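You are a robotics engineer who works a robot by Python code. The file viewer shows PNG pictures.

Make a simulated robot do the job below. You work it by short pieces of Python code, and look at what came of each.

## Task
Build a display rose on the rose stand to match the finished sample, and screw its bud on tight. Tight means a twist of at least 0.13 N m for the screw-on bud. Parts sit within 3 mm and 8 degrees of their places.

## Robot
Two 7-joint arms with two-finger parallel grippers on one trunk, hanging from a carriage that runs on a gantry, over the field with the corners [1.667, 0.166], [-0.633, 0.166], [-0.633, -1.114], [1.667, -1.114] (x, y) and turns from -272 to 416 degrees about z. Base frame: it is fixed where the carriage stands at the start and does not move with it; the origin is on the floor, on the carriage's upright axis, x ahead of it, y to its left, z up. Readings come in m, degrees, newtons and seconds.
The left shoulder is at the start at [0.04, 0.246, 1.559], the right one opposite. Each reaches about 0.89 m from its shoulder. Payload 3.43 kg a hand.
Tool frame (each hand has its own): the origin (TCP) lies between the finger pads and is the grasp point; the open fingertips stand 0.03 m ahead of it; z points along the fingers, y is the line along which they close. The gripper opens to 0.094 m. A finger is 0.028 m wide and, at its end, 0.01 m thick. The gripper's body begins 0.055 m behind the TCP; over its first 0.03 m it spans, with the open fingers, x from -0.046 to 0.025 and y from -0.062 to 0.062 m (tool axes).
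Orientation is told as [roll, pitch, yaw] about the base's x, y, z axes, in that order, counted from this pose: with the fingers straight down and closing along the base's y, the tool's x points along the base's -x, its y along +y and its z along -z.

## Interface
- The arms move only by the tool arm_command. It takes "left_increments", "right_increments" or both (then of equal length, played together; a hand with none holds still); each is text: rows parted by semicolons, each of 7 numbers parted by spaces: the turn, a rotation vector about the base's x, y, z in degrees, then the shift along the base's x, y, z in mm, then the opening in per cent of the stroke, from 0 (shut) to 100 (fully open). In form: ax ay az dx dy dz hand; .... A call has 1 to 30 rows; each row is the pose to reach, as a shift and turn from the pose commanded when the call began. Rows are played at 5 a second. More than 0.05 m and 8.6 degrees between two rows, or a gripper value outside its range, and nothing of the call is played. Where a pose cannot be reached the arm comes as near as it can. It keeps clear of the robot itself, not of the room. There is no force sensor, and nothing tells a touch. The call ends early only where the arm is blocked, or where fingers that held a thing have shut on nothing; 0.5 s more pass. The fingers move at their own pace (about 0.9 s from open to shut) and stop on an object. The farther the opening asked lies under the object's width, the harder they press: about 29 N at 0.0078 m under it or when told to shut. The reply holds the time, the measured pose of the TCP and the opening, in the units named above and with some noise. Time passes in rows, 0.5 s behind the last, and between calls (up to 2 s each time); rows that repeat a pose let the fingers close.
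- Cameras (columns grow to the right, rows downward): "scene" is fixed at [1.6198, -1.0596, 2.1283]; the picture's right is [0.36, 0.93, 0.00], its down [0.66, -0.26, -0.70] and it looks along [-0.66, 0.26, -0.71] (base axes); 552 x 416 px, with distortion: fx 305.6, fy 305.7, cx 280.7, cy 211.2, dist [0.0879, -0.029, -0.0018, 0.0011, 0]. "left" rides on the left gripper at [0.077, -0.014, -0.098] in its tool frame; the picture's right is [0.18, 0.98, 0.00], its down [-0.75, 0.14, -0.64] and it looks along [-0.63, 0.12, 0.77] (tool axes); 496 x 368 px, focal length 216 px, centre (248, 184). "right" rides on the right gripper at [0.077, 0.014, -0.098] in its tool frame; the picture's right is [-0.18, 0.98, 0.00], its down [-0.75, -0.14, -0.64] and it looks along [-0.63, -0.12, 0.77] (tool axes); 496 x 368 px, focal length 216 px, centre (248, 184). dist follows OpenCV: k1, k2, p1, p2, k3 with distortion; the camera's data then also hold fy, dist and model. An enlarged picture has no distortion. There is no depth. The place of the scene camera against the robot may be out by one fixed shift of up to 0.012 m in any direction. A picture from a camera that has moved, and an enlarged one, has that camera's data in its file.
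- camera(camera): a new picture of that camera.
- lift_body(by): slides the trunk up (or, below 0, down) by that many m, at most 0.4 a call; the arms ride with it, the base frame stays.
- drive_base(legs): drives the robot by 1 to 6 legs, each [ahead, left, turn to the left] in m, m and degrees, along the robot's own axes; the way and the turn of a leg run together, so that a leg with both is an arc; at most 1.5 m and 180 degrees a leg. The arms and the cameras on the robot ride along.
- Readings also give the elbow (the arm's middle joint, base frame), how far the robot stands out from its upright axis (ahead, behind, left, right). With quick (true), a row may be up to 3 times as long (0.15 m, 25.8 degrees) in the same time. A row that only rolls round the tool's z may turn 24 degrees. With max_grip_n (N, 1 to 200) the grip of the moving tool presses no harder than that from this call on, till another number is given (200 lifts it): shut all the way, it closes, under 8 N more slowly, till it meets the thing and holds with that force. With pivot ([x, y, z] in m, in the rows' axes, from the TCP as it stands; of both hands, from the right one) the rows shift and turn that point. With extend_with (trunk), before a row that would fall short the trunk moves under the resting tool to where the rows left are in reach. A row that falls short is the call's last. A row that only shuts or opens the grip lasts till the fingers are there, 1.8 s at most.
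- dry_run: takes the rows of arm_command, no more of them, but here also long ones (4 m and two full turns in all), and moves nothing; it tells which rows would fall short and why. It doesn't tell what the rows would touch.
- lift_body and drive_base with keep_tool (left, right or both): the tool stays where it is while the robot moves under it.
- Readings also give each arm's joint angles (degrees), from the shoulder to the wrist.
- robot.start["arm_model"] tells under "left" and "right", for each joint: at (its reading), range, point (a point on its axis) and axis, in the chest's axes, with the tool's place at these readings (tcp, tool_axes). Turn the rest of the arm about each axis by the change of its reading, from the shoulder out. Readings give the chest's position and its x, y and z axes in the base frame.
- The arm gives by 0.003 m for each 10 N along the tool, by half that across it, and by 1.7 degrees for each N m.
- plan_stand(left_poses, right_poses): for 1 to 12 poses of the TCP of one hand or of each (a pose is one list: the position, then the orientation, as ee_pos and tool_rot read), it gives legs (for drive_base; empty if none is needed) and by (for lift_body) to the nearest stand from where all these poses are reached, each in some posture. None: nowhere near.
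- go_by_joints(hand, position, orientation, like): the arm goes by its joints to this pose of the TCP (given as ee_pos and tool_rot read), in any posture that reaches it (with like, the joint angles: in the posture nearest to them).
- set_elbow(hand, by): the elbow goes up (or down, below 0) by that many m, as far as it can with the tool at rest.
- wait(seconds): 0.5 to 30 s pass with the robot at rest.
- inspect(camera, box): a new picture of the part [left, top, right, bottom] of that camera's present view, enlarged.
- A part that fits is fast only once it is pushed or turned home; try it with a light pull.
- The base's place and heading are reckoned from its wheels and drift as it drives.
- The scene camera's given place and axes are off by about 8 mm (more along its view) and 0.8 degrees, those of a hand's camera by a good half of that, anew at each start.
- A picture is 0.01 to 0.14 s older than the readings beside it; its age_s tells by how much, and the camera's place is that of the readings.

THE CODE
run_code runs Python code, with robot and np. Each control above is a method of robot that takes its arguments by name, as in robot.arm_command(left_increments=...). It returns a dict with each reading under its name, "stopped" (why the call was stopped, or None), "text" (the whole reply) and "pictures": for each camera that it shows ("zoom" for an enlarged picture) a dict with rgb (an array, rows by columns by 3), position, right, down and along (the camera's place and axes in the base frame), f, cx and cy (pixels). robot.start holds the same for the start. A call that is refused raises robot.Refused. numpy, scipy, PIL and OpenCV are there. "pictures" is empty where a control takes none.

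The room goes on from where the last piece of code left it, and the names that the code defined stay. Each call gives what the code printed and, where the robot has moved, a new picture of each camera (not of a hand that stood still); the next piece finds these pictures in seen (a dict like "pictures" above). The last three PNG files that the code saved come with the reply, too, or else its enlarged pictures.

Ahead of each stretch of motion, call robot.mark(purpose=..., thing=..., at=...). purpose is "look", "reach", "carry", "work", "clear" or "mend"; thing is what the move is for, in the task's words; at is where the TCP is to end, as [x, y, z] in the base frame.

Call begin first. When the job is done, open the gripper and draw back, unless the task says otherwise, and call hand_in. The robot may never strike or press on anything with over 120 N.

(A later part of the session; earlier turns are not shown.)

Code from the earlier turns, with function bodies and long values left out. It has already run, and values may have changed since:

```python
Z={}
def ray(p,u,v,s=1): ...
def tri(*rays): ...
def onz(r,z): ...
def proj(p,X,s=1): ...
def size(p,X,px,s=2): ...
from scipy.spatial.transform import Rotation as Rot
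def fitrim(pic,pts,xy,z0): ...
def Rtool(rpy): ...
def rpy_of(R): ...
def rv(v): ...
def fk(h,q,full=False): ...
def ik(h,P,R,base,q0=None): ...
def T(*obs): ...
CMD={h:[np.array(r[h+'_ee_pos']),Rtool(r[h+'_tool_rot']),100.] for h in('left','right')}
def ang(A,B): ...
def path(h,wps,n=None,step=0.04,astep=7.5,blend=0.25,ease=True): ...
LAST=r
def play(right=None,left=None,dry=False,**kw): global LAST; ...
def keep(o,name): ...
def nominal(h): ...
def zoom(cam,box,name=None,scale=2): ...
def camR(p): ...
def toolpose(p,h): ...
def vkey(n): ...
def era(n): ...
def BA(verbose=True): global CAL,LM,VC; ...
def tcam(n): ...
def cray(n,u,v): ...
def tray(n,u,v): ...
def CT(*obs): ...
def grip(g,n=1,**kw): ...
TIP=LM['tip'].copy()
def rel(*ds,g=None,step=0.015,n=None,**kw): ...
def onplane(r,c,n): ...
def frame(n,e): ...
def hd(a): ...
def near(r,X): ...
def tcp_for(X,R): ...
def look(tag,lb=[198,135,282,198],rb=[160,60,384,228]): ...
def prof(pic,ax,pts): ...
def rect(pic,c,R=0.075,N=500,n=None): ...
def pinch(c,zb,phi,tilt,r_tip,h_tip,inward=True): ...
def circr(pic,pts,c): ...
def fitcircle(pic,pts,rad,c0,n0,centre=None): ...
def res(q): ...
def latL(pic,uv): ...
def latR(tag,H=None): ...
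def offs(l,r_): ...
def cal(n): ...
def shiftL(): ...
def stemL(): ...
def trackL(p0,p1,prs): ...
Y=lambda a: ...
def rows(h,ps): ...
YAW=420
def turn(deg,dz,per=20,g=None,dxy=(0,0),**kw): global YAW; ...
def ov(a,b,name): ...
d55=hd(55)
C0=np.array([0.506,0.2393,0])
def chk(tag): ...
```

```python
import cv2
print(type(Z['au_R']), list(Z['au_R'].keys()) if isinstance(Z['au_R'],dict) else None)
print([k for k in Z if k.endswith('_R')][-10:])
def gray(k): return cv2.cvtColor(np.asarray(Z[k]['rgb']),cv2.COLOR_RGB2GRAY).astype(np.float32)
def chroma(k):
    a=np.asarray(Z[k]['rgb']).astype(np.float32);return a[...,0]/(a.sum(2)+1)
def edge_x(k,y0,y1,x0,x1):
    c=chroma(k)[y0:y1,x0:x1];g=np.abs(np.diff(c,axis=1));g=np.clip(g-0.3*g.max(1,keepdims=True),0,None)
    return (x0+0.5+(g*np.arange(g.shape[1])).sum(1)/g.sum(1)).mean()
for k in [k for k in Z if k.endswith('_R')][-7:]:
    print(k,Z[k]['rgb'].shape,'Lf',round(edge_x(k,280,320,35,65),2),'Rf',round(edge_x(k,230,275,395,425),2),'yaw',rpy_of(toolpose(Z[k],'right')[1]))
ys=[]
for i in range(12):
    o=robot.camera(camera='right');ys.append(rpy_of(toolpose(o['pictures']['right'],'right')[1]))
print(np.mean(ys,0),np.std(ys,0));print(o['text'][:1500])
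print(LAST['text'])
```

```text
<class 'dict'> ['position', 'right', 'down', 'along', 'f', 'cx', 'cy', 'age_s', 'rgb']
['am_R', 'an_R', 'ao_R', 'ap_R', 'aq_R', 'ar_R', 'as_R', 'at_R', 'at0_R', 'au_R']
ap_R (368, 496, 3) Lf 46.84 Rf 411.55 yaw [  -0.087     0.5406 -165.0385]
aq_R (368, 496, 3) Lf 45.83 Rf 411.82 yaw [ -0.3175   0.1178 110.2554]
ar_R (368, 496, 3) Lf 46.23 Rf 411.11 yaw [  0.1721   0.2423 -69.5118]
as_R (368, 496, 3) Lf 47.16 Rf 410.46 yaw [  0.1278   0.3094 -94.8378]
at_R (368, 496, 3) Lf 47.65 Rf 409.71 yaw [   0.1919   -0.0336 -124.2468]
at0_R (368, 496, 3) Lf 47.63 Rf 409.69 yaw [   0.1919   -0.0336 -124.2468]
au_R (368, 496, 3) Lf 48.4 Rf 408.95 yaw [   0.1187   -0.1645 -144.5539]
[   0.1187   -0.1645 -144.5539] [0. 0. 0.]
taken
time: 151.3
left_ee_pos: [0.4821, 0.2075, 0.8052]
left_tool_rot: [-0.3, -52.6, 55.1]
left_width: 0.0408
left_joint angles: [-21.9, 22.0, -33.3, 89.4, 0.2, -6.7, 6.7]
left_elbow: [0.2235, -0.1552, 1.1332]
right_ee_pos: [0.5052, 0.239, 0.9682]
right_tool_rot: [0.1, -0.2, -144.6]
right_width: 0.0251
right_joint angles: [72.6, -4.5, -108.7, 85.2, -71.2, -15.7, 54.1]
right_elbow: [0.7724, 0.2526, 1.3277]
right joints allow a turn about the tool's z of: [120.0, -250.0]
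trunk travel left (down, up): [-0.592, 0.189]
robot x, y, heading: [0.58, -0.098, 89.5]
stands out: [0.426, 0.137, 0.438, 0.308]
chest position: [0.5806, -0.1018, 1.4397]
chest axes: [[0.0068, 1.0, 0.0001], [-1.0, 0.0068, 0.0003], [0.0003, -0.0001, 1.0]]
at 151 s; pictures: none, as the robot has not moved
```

```python
from PIL import Image
def crop(k):
    a=np.asarray(Z[k]['rgb'])[190:368,140:330].astype(np.float32)
    g=a[...,0];lo,hi=np.percentile(g,[15,99.5]);a=np.clip((a-lo*0.6)/(hi-lo*0.6),0,1)*255
    return cv2.resize(a.astype(np.uint8),None,fx=4,fy=4,interpolation=cv2.INTER_CUBIC)
Image.fromarray(np.hstack([crop('as_R'),crop('at_R')])).save('cmp1.png')
Image.fromarray(np.hstack([crop('at_R'),crop('au_R')])).save('cmp2.png')
def cropS(k):
    a=np.asarray(Z[k]['rgb'])[160:280,230:390]
    return cv2.resize(a,None,fx=3,fy=3,interpolation=cv2.INTER_CUBIC)
Image.fromarray(np.hstack([cropS('as_S'),cropS('at_S'),cropS('au_S')])).save('cmp3.png')
```

```text
at 151 s; pictures: cmp1.png, cmp2.png, cmp3.png
```

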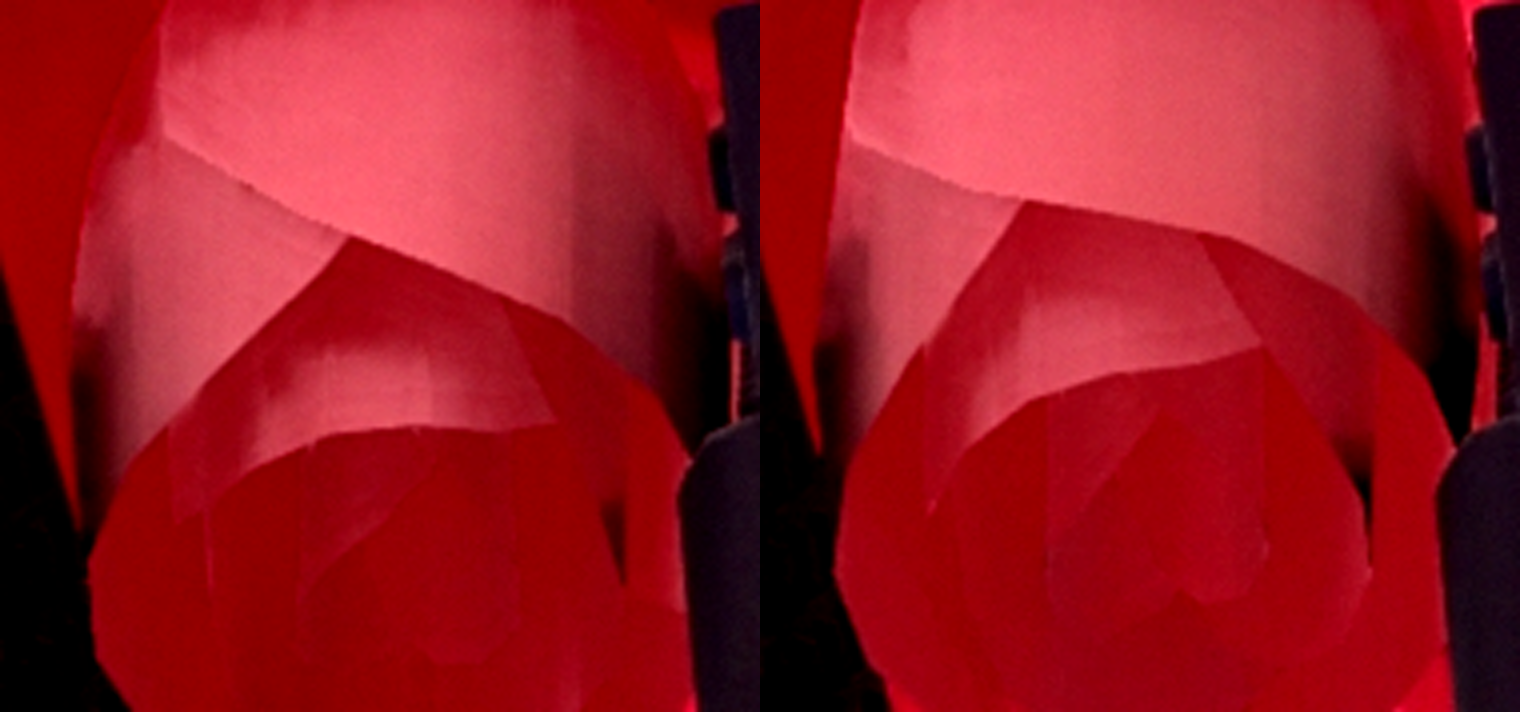

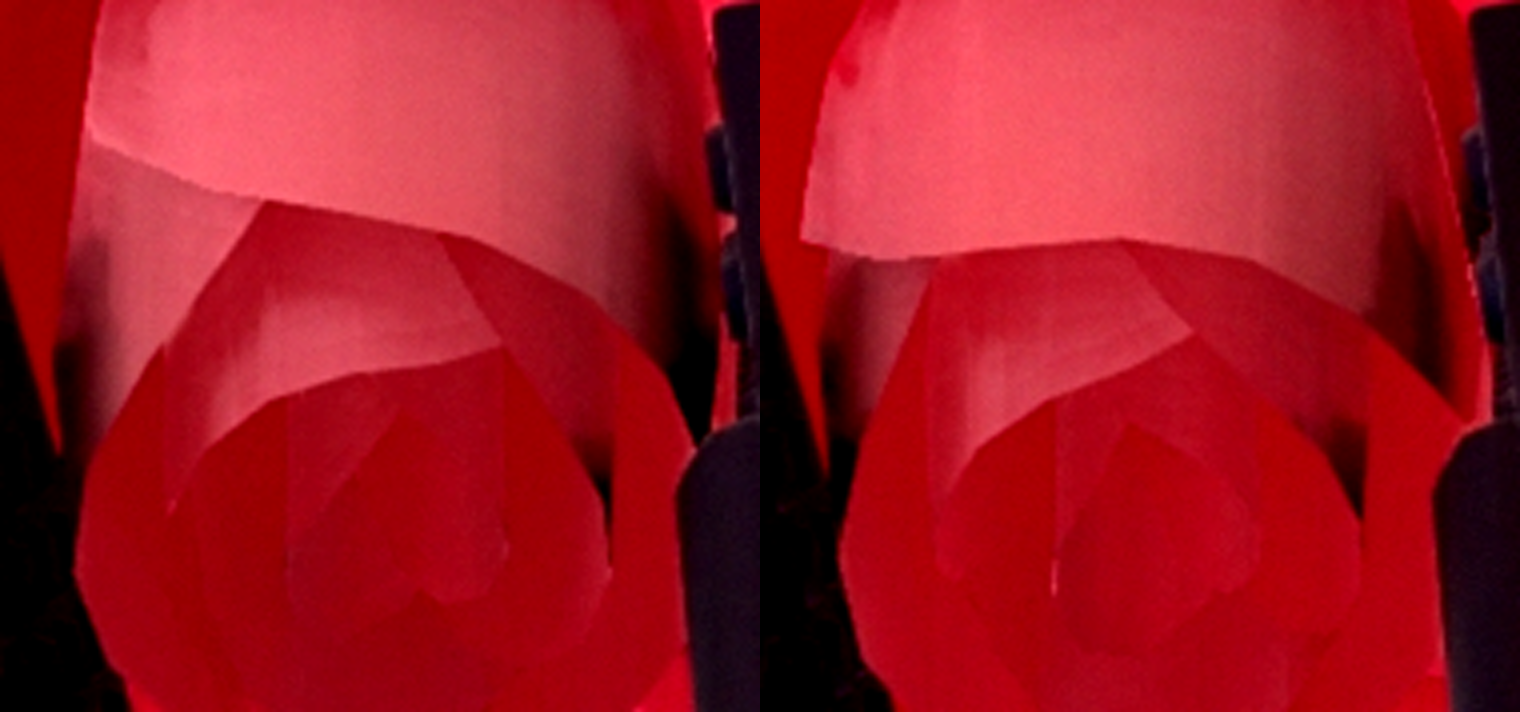

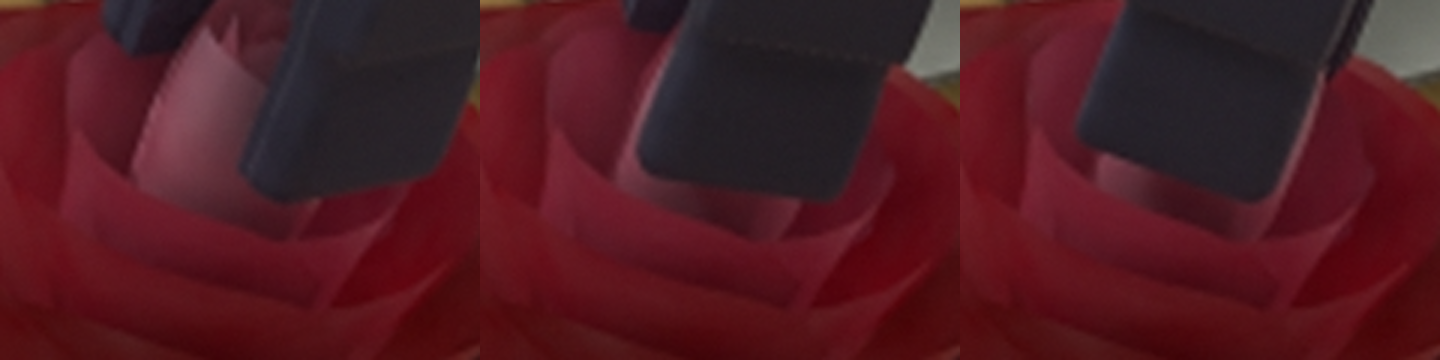

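```python
BOXES={'a':[0,130,120,219],'b':[345,130,496,242],'c':[0,215,110,297],'d':[385,235,496,317],'e':[0,290,105,368],'f':[150,150,270,239],'g':[376,20,496,109],'h':[190,20,310,109]}
def snap():
    return {k:robot.inspect(camera='right',box=b)['pictures']['zoom'] for k,b in BOXES.items()}
SB=snap()
robot.mark(purpose='clear',thing='screw-on bud',at=[float(v) for v in CMD['right'][0]])
o=grip(42)
SA=snap()
def rays(p,uv):
    d=np.c_[(uv[:,0]-p['cx'])/p['f'],(uv[:,1]-p['cy'])/p['f'],np.ones(len(uv))]
    d=d@np.array([p['right'],p['down'],p['along']]);return d/np.linalg.norm(d,axis=1)[:,None]
FL={}
for k in BOXES:
    g0=cv2.GaussianBlur(cv2.cvtColor(np.asarray(SB[k]['rgb']),cv2.COLOR_RGB2GRAY),(0,0),1.2);g1=cv2.GaussianBlur(cv2.cvtColor(np.asarray(SA[k]['rgb']),cv2.COLOR_RGB2GRAY),(0,0),1.2)
    p0=cv2.goodFeaturesToTrack(g0,60,0.05,15)
    p1,st,er=cv2.calcOpticalFlowPyrLK(g0,g1,p0,None,winSize=(31,31),maxLevel=3)
    m=st[:,0]==1;FL[k]=(p0[m,0],p1[m,0]);print(k,m.sum(),'f',round(SB[k]['f']),'median flow',np.median(p1[m,0]-p0[m,0],0))
tiles=[]
for k in BOXES:
    im=np.asarray(SB[k]['rgb']).copy()
    for a,b in zip(*FL[k]): cv2.arrowedLine(im,tuple(int(v) for v in a),tuple(int(v) for v in a+3*(b-a)),(0,255,0),1)
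    tiles.append(cv2.resize(im,(496,368)))
Image.fromarray(np.vstack([np.hstack(tiles[:3]),np.hstack(tiles[3:6]),np.hstack(tiles[6:]+[tiles[0]*0])])).save('flow.png')
zoom('right',[195,90,303,171],'av_R',2);zoom('scene',[390,160,430,190],'av_S',2)
```

```text
right pos [0.5055, 0.2389, 0.9684] rot [0.1, -0.2, -144.6] w 0.0391 err mm [-0.4 -1.   0.4] deg 0.46 q [72.6, -4.3, -108.7, 85.3, -71.2, -15.8, 54.1]
t 152.0 stopped None chest [0.5806, -0.1018, 1.4397]
a 52 f 893 median flow [2.6455 1.5199]
b 25 f 710 median flow [ 1.7293 -0.4416]
c 60 f 970 median flow [4.2952 0.5537]
d 17 f 966 median flow [ 3.6901 -1.8651]
e 19 f 1020 median flow [5.5582 0.0539]
f 30 f 893 median flow [ 0.341  -0.3421]
g 2 f 893 median flow [-3.4289  0.5264]
h 11 f 893 median flow [-1.2771  1.1581]
at 152 s; pictures: scene, right, flow.png, av_R.png, av_S.png
```

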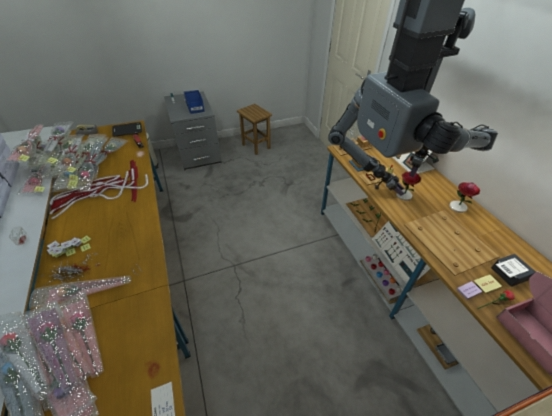

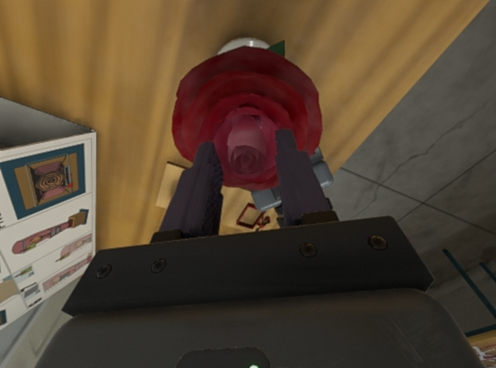

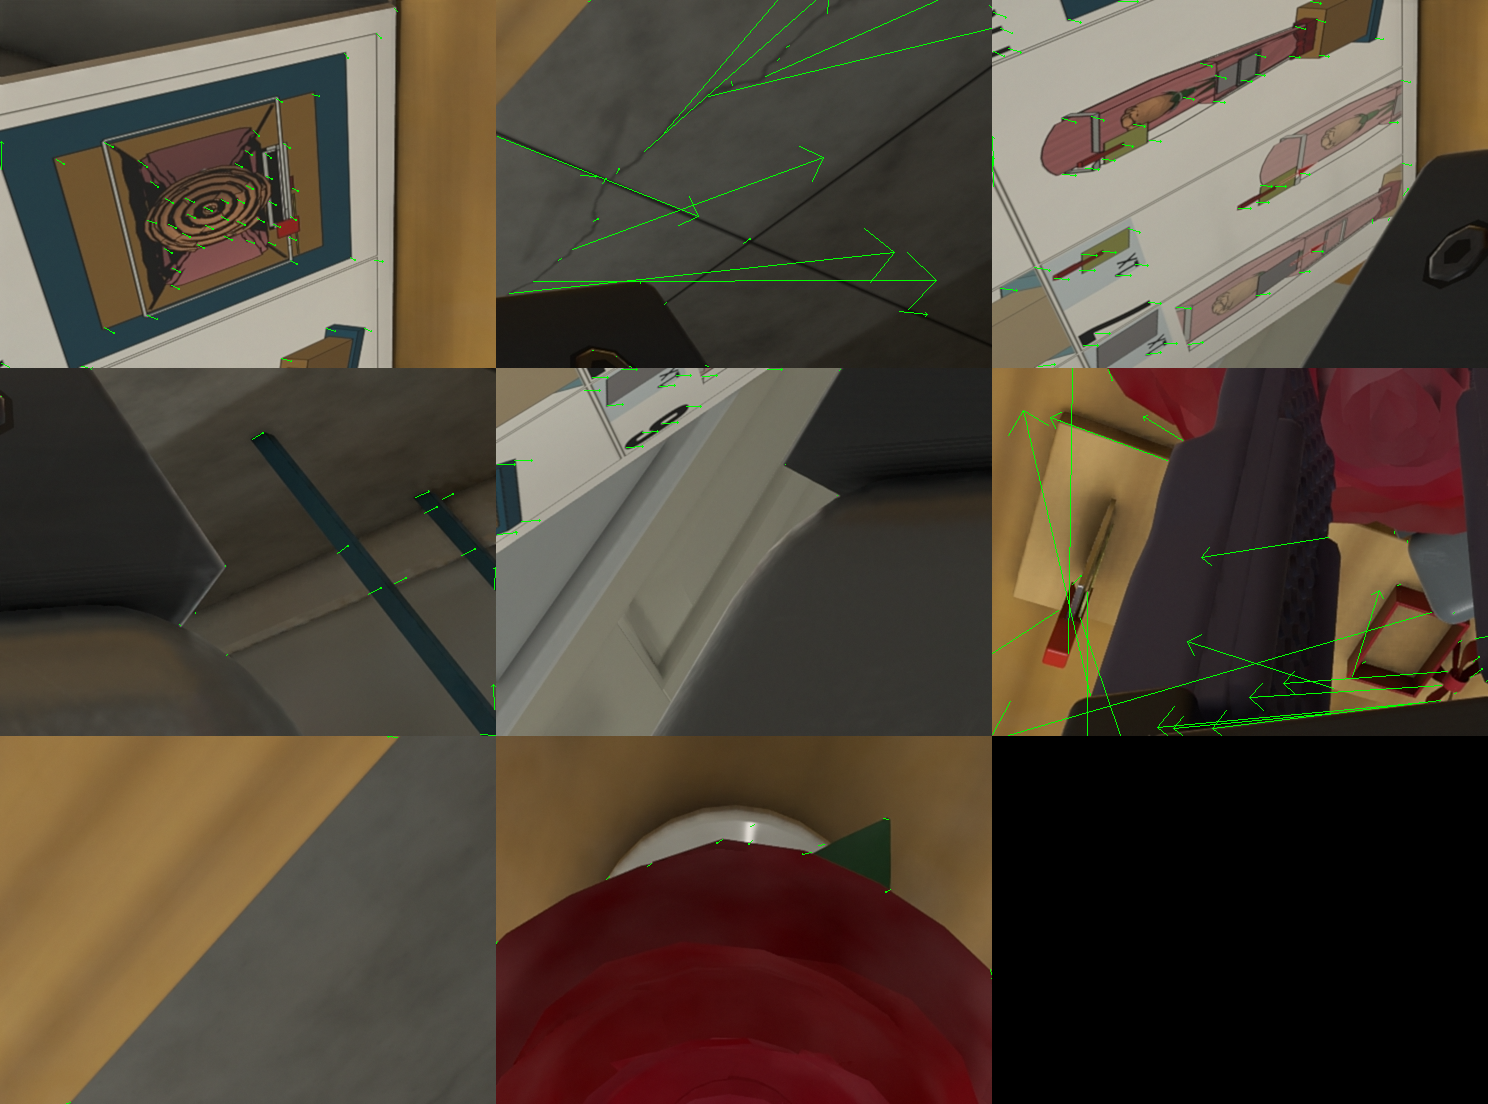

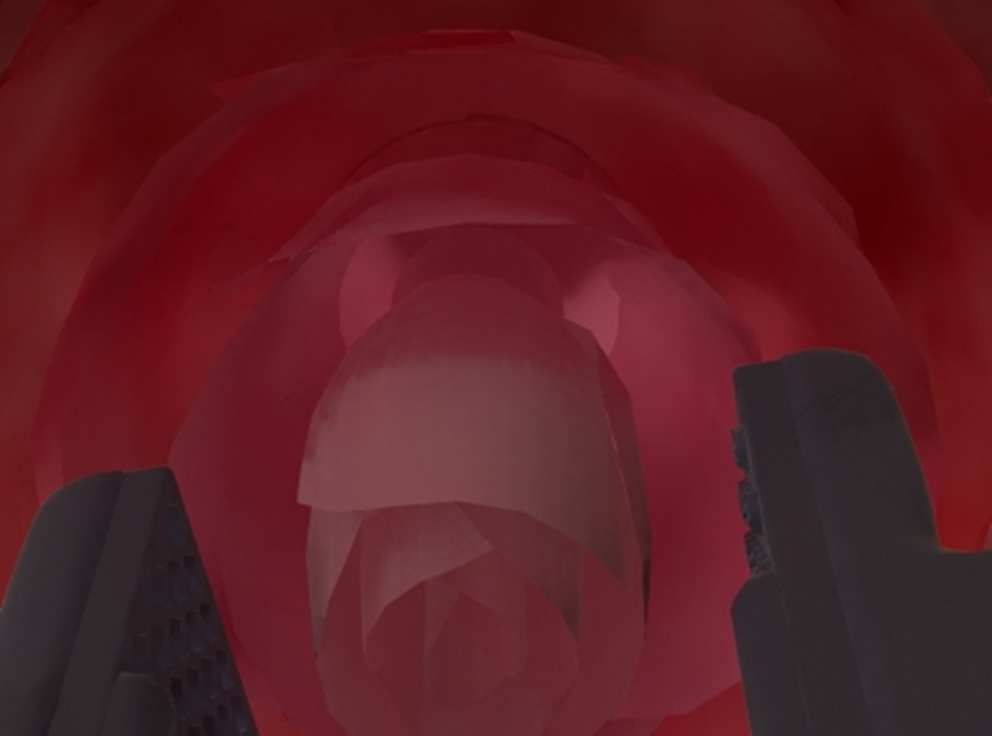

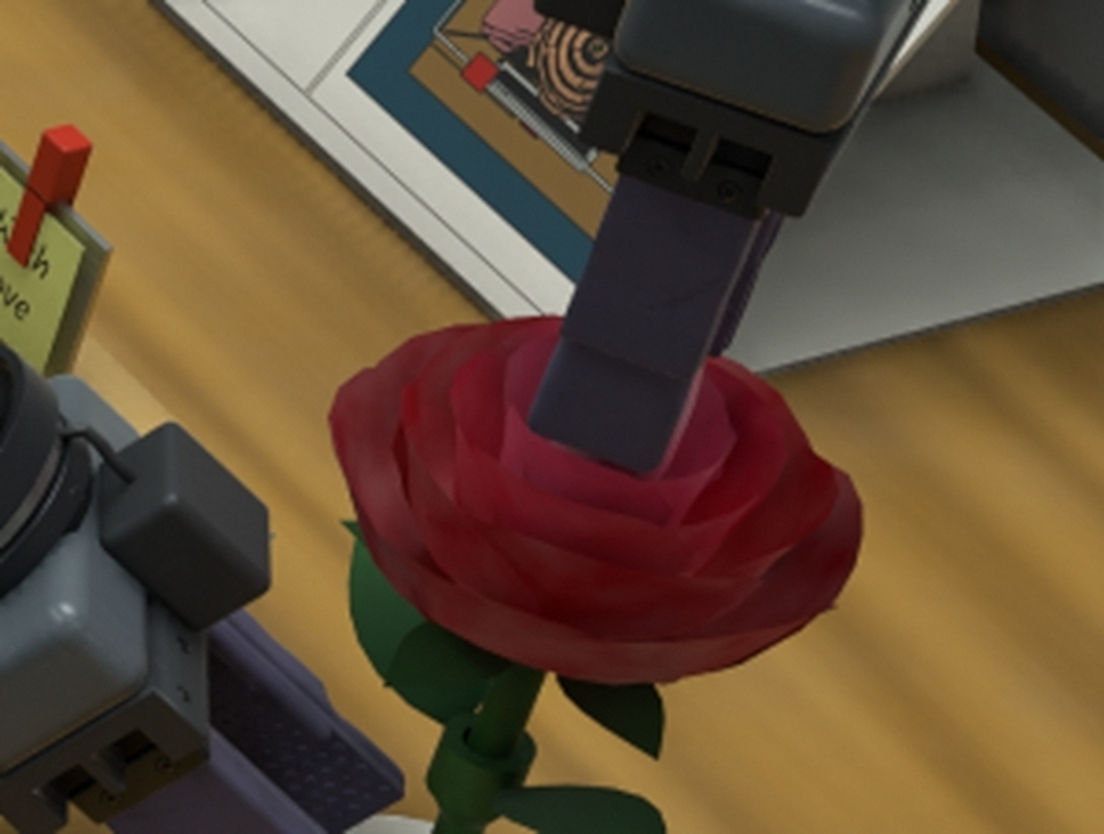

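```python
from scipy.optimize import least_squares
A0=[];A1=[];DD=[]
for k,dep in (('a',0.42),('c',0.45),('e',0.5),('b',1.6),('d',2.6),('h',0.22)):
    p0,p1=FL[k];fl=p1-p0;n=np.linalg.norm(fl,axis=1);m=(n>0.6)&(n<8)&(p0.min(1)>12)&(p0[:,0]<484)&(p0[:,1]<356)
    A0.append(rays(SB[k],p0[m]));A1.append(rays(SB[k],p1[m]));DD+= [dep]*int(m.sum())
A0=np.vstack(A0);A1=np.vstack(A1);DD=np.array(DD)
def res(x):
    q=(A0*DD[:,None]-x[3:]*1e-3)@Rot.from_rotvec(np.radians(x[:3])).as_matrix();q/=np.linalg.norm(q,axis=1)[:,None]
    return ((q-A1)*1000).ravel()
r=least_squares(res,np.zeros(6),loss='soft_l1',f_scale=0.1);print(r.x,np.median(np.abs(r.fun)),len(DD),'twist N m',abs(r.x[2])/1.7)
```

```text
[-0.0017  0.0517 -0.1646  0.5524 -0.2874  0.0911] 0.09624467709146156 135 twist N m 0.09682890165920553
at 152 s; pictures: none, as the robot has not moved
```

```python
robot.mark(purpose='work',thing='screw-on bud',at=[float(v) for v in CMD['right'][0]])
o=grip(0,max_grip_n=200)
zoom('right',[195,90,303,171],'aw0_R',2)
o=turn(-20,0,per=7)
chk('aw')
for k in ('au_R','aw0_R','aw_R'): print(k,edge_x(k,230,275,390,425)-edge_x(k,280,320,35,70))
```

```text
right pos [0.5054, 0.2391, 0.9683] rot [0.0, -0.2, -144.7] w 0.0248 err mm [-0.5 -0.8  0.3] deg 0.36 q [72.5, -4.4, -108.7, 85.3, -71.2, -15.8, 54.1]
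t 152.6 stopped None chest [0.5806, -0.1018, 1.4397]
right pos [0.5054, 0.2401, 0.9682] rot [0.0, -0.1, -164.0] w 0.025 err mm [-0.5  0.2  0.2] deg 1.0 q [73.2, -4.7, -109.4, 85.4, -70.6, -15.3, 73.8]
t 153.9 stopped None chest [0.5804, -0.1016, 1.4395]
YAW 195 cmd [0.5059 0.2399 0.968 ]
R [0.5044 0.2397 0.9669] [  -0.0849   -0.0459 -163.8934] L [0.4818 0.2056 0.805 ]
au_R 360.5438114367893
aw0_R 357.6385034011111
aw_R 360.1481701939719
at 154 s; pictures: scene, right, aw_L.png, aw_R.png, aw_S.png
```

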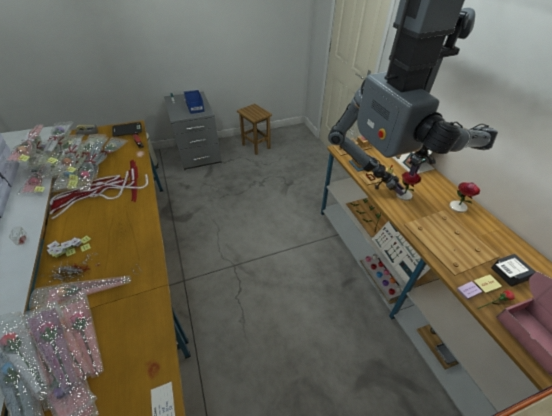

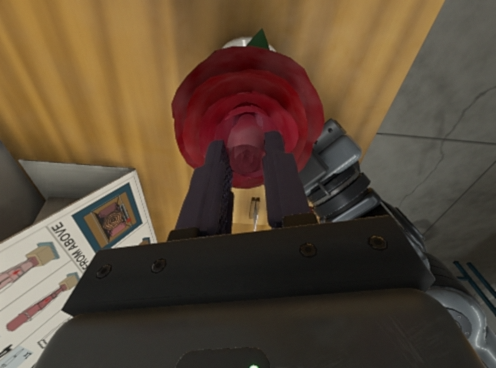

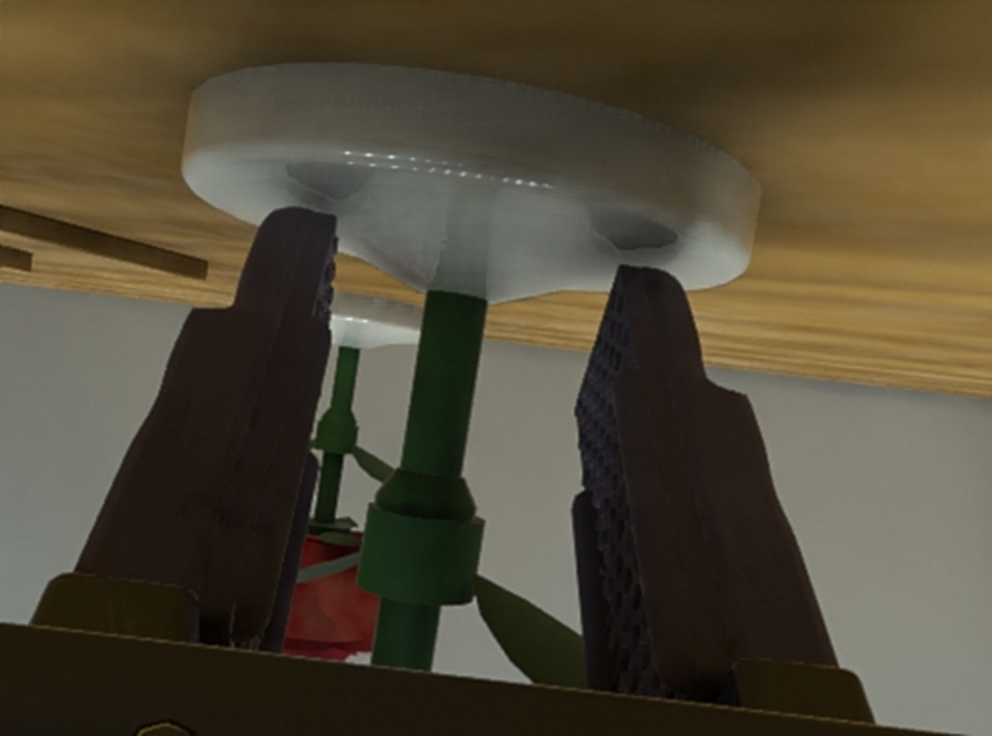

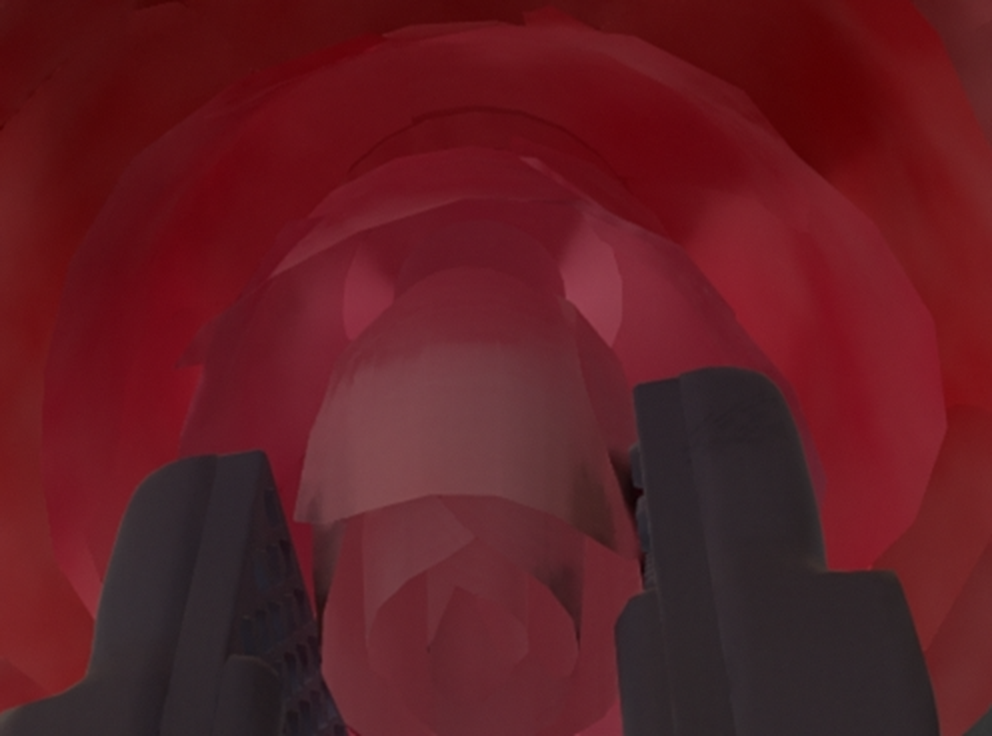

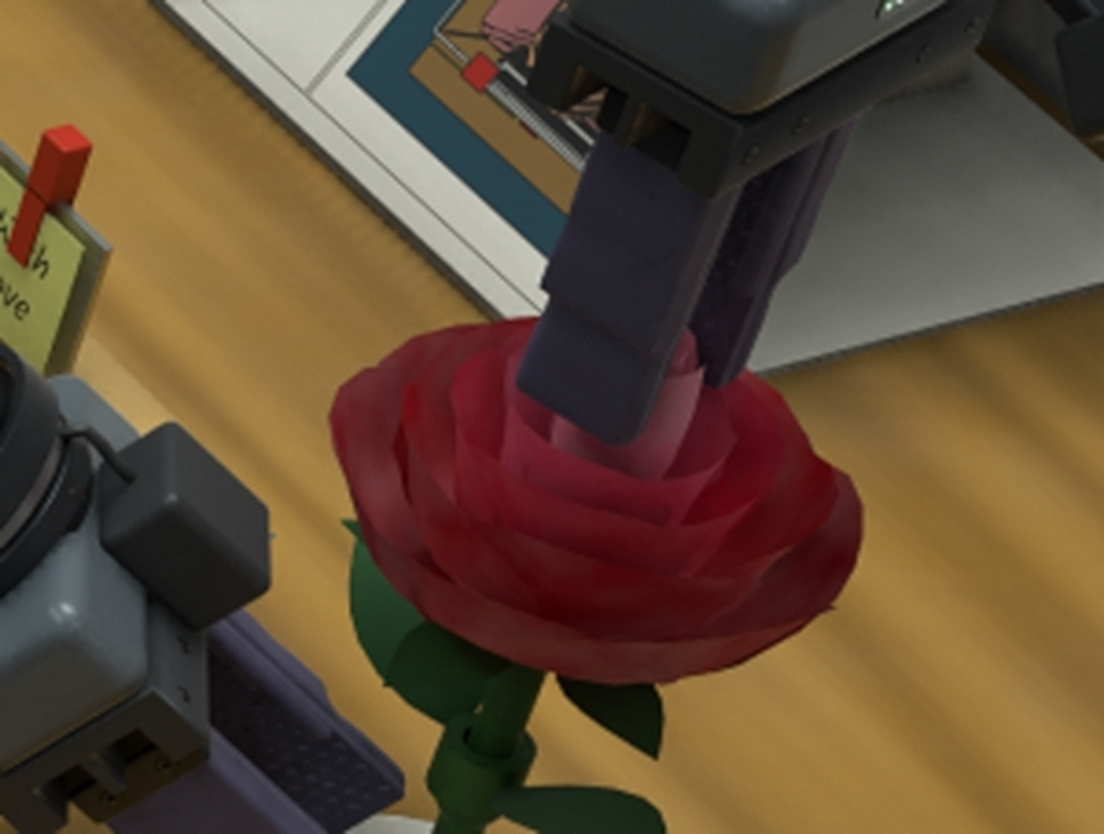

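```python
BOXES={'a':[40,170,150,252],'b':[376,90,496,179],'c':[0,240,100,314],'d':[420,250,496,306],'e':[0,300,90,367],'h':[190,20,310,109]}
SB=snap()
robot.mark(purpose='clear',thing='screw-on bud',at=[float(v) for v in CMD['right'][0]])
o=grip(42)
SA=snap()
FL={};tiles=[]
A0=[];A1=[];DD=[]
for k,dep in (('a',0.42),('c',0.45),('e',0.5),('b',1.5),('d',2.6),('h',0.22)):
    g0,g1=[cv2.GaussianBlur(cv2.cvtColor(np.asarray(S[k]['rgb']),cv2.COLOR_RGB2GRAY),(0,0),1.2) for S in (SB,SA)]
    g1=np.clip(g1*(g0.mean()/g1.mean()),0,255).astype(np.uint8)
    p0=cv2.goodFeaturesToTrack(g0,60,0.03,15)
    p1,st,er=cv2.calcOpticalFlowPyrLK(g0,g1,p0,None,winSize=(31,31),maxLevel=3)
    pb,sb,_=cv2.calcOpticalFlowPyrLK(g1,g0,p1,None,winSize=(31,31),maxLevel=3)
    p0,p1,pb=p0[:,0],p1[:,0],pb[:,0];n=np.linalg.norm(p1-p0,axis=1)
    m=(st[:,0]==1)&(np.linalg.norm(pb-p0,axis=1)<0.5)&(n>1)&(n<30)&(p0.min(1)>15)&(p0[:,0]<470)&(p0[:,1]<350)
    p0,p1=p0[m],p1[m];print(k,m.sum(),np.median(p1-p0,0) if m.any() else None)
    if m.any(): A0.append(rays(SB[k],p0));A1.append(rays(SB[k],p1));DD+=[dep]*int(m.sum())
    im=np.asarray(SB[k]['rgb']).copy()
    for a,b in zip(p0,p1): cv2.arrowedLine(im,tuple(int(v) for v in a),tuple(int(v) for v in a+2*(b-a)),(0,255,0),1)
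    tiles.append(cv2.resize(im,(496,368)))
Image.fromarray(np.vstack([np.hstack(tiles[:3]),np.hstack(tiles[3:6])])).save('flow.png')
A0=np.vstack(A0);A1=np.vstack(A1);DD=np.array(DD)
r=least_squares(res,np.zeros(6),loss='soft_l1',f_scale=0.1);print(r.x,np.median(np.abs(r.fun)),len(DD),'twist N m',abs(r.x[2])/1.7)
zoom('right',[195,90,303,171],'ax_R',2);zoom('scene',[390,160,430,190],'ax_S',2)
```

```text
right pos [0.5063, 0.238, 0.9678] rot [0.0, -0.1, -164.7] w 0.0401 err mm [ 0.4 -1.9 -0.2] deg 0.32 q [73.0, -4.6, -109.3, 85.5, -70.8, -15.4, 74.7]
t 154.6 stopped None chest [0.5806, -0.1018, 1.4396]
a 51 [13.2874  7.3743]
c 19 [23.1757  9.8272]
e 5 [28.3063  8.1919]
b 8 [ 14.0593 -11.5387]
d 12 [21.6391 -8.7791]
h 9 [-4.5408  3.0418]
[-0.0079  0.0961 -0.8812  1.0622 -1.0353 -0.555 ] 0.07321467911536317 104 twist N m 0.5183337024348025
at 155 s; pictures: scene, right, flow.png, ax_R.png, ax_S.png
```

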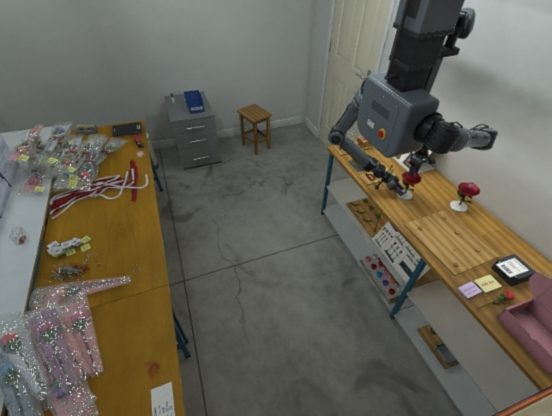

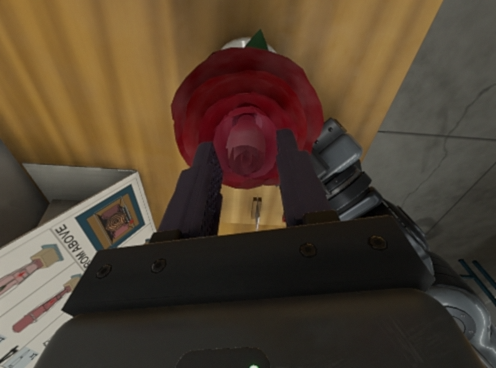

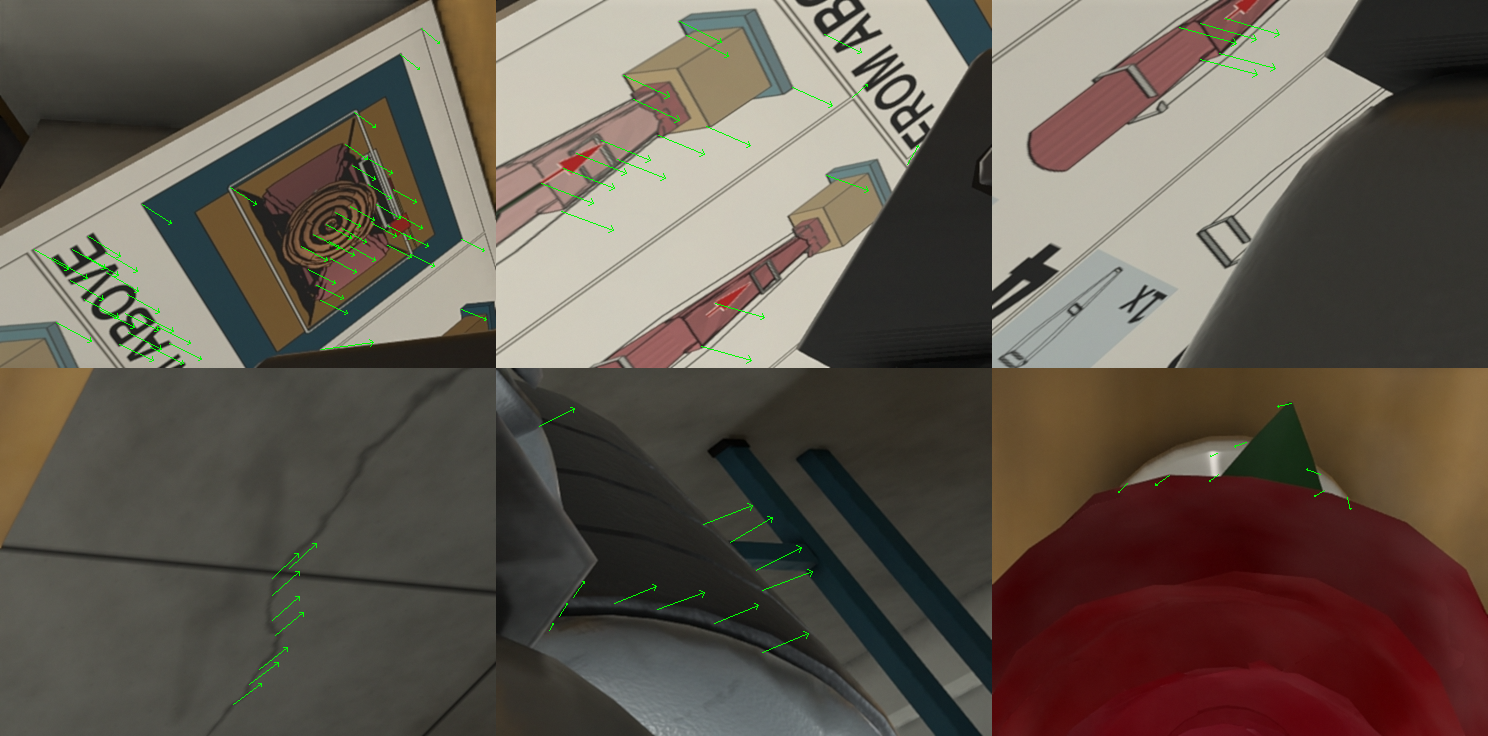

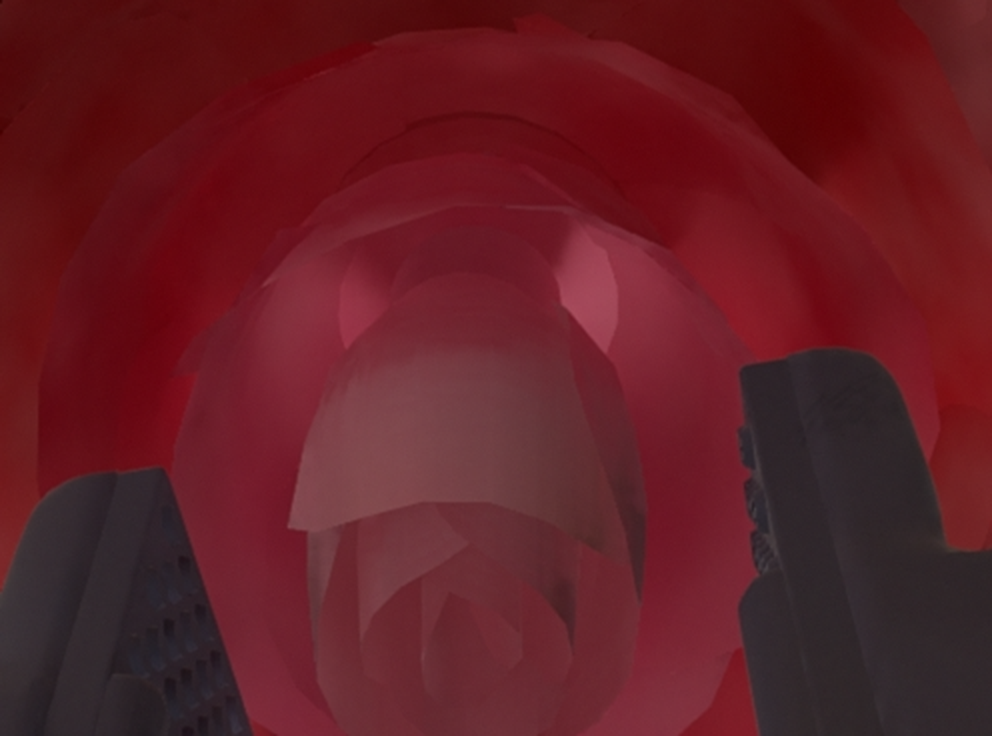

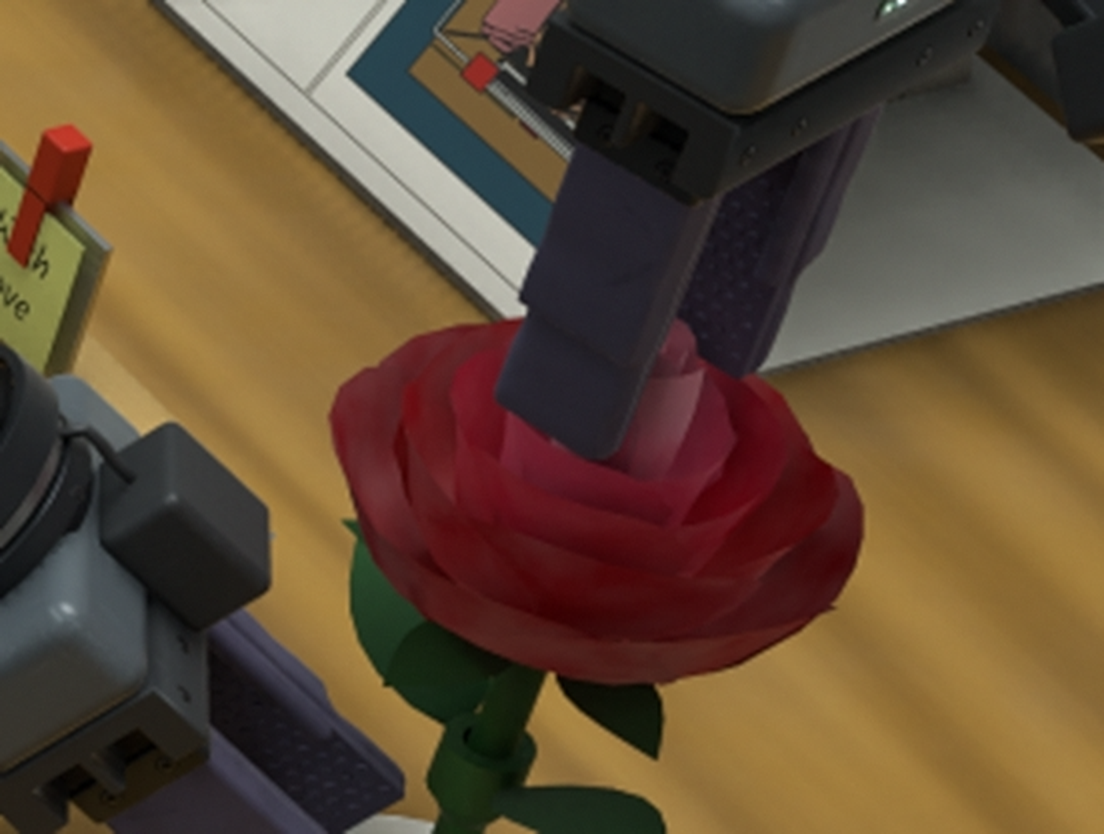

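```python
PL,RLc,GL=CMD['left'];save=[PL.copy(),RLc.copy(),GL]
pre=[[np.r_[PL[:2],0.806],RLc,GL],[np.r_[PL[:2],0.812],RLc,GL],[np.r_[PL[:2],0.813]-0.003*d55,RLc,GL]]
CMD['left']=pre[-1]
endL=C0-0.165*d55+[0,0,0.91]
lrows=pre+path('left',[(C0-0.11*d55+[0,0,0.822],RLc,GL),(endL,RLc,80)],step=0.022)
CMD['left']=save
PR,RR,GR=CMD['right'];endR=np.array([0.506,0.225,1.08])
rrows=path('right',[(PR+[0,0,0.045],RR,GR),(endR,RR,80)],n=len(lrows))
for a,b in zip(lrows,rrows): print(a[0],round(a[2]),b[0],round(b[2]))
d=play(rrows,lrows,dry=True)
```

```text
[0.4831 0.2065 0.806 ] 42 [0.5059 0.2399 0.9732] 42
[0.4831 0.2065 0.812 ] 42 [0.5059 0.2399 0.9835] 42
[0.4813 0.2041 0.813 ] 42 [0.5059 0.2399 0.9938] 42
[0.4752 0.1954 0.8144] 42 [0.5059 0.2395 1.0041] 42
[0.4631 0.178  0.8173] 42 [0.5059 0.2385 1.0144] 43
[0.4509 0.1606 0.8201] 42 [0.5059 0.2371 1.0245] 49
[0.4408 0.1462 0.8286] 45 [0.506  0.2351 1.0346] 54
[0.4342 0.1367 0.8464] 53 [0.506  0.2329 1.0447] 60
[0.4276 0.1274 0.8646] 60 [0.506  0.2306 1.0548] 66
[0.4211 0.1181 0.8828] 68 [0.506  0.2284 1.0649] 71
[0.4146 0.1088 0.9009] 76 [0.506  0.2261 1.075 ] 77
[0.4114 0.1041 0.91  ] 80 [0.506 0.225 1.08 ] 80
every row is in reach
at 155 s; pictures: scene
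```

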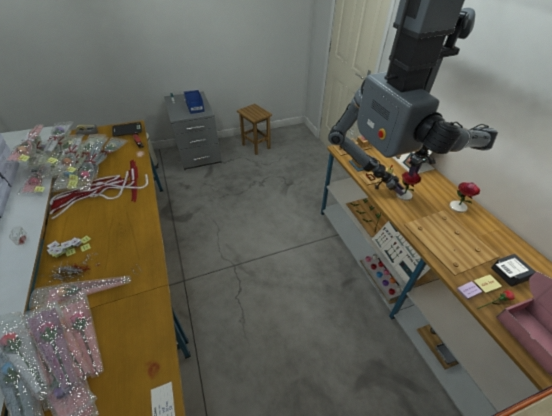

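```python
robot.mark(purpose='clear',thing='display rose on the rose stand',at=[float(v) for v in endR])
o=play(rrows,lrows)
zoom('scene',[380,160,440,210],'fin_S',2);zoom('scene',[438,170,498,220],'fin_Samp',2);zoom('left',[140,60,380,238],'fin_L',2)
```

```text
right pos [0.5065, 0.225, 1.0791] rot [-0.1, 0.2, -164.6] w 0.075 err mm [ 0.5  0.  -0.9] deg 0.46 q [92.6, -5.6, -109.2, 101.5, -70.6, -1.4, 90.6]
left pos [0.4115, 0.106, 0.9097] rot [0.0, -51.8, 55.0] w 0.0755 err mm [ 0.1  1.9 -0.3] deg 0.2 q [-47.3, 39.8, -25.8, 118.1, 6.5, -8.8, 9.4]
t 158.2 stopped None chest [0.581, -0.1019, 1.4394]
at 158 s; pictures: scene, right, left, fin_S.png, fin_Samp.png, fin_L.png
```

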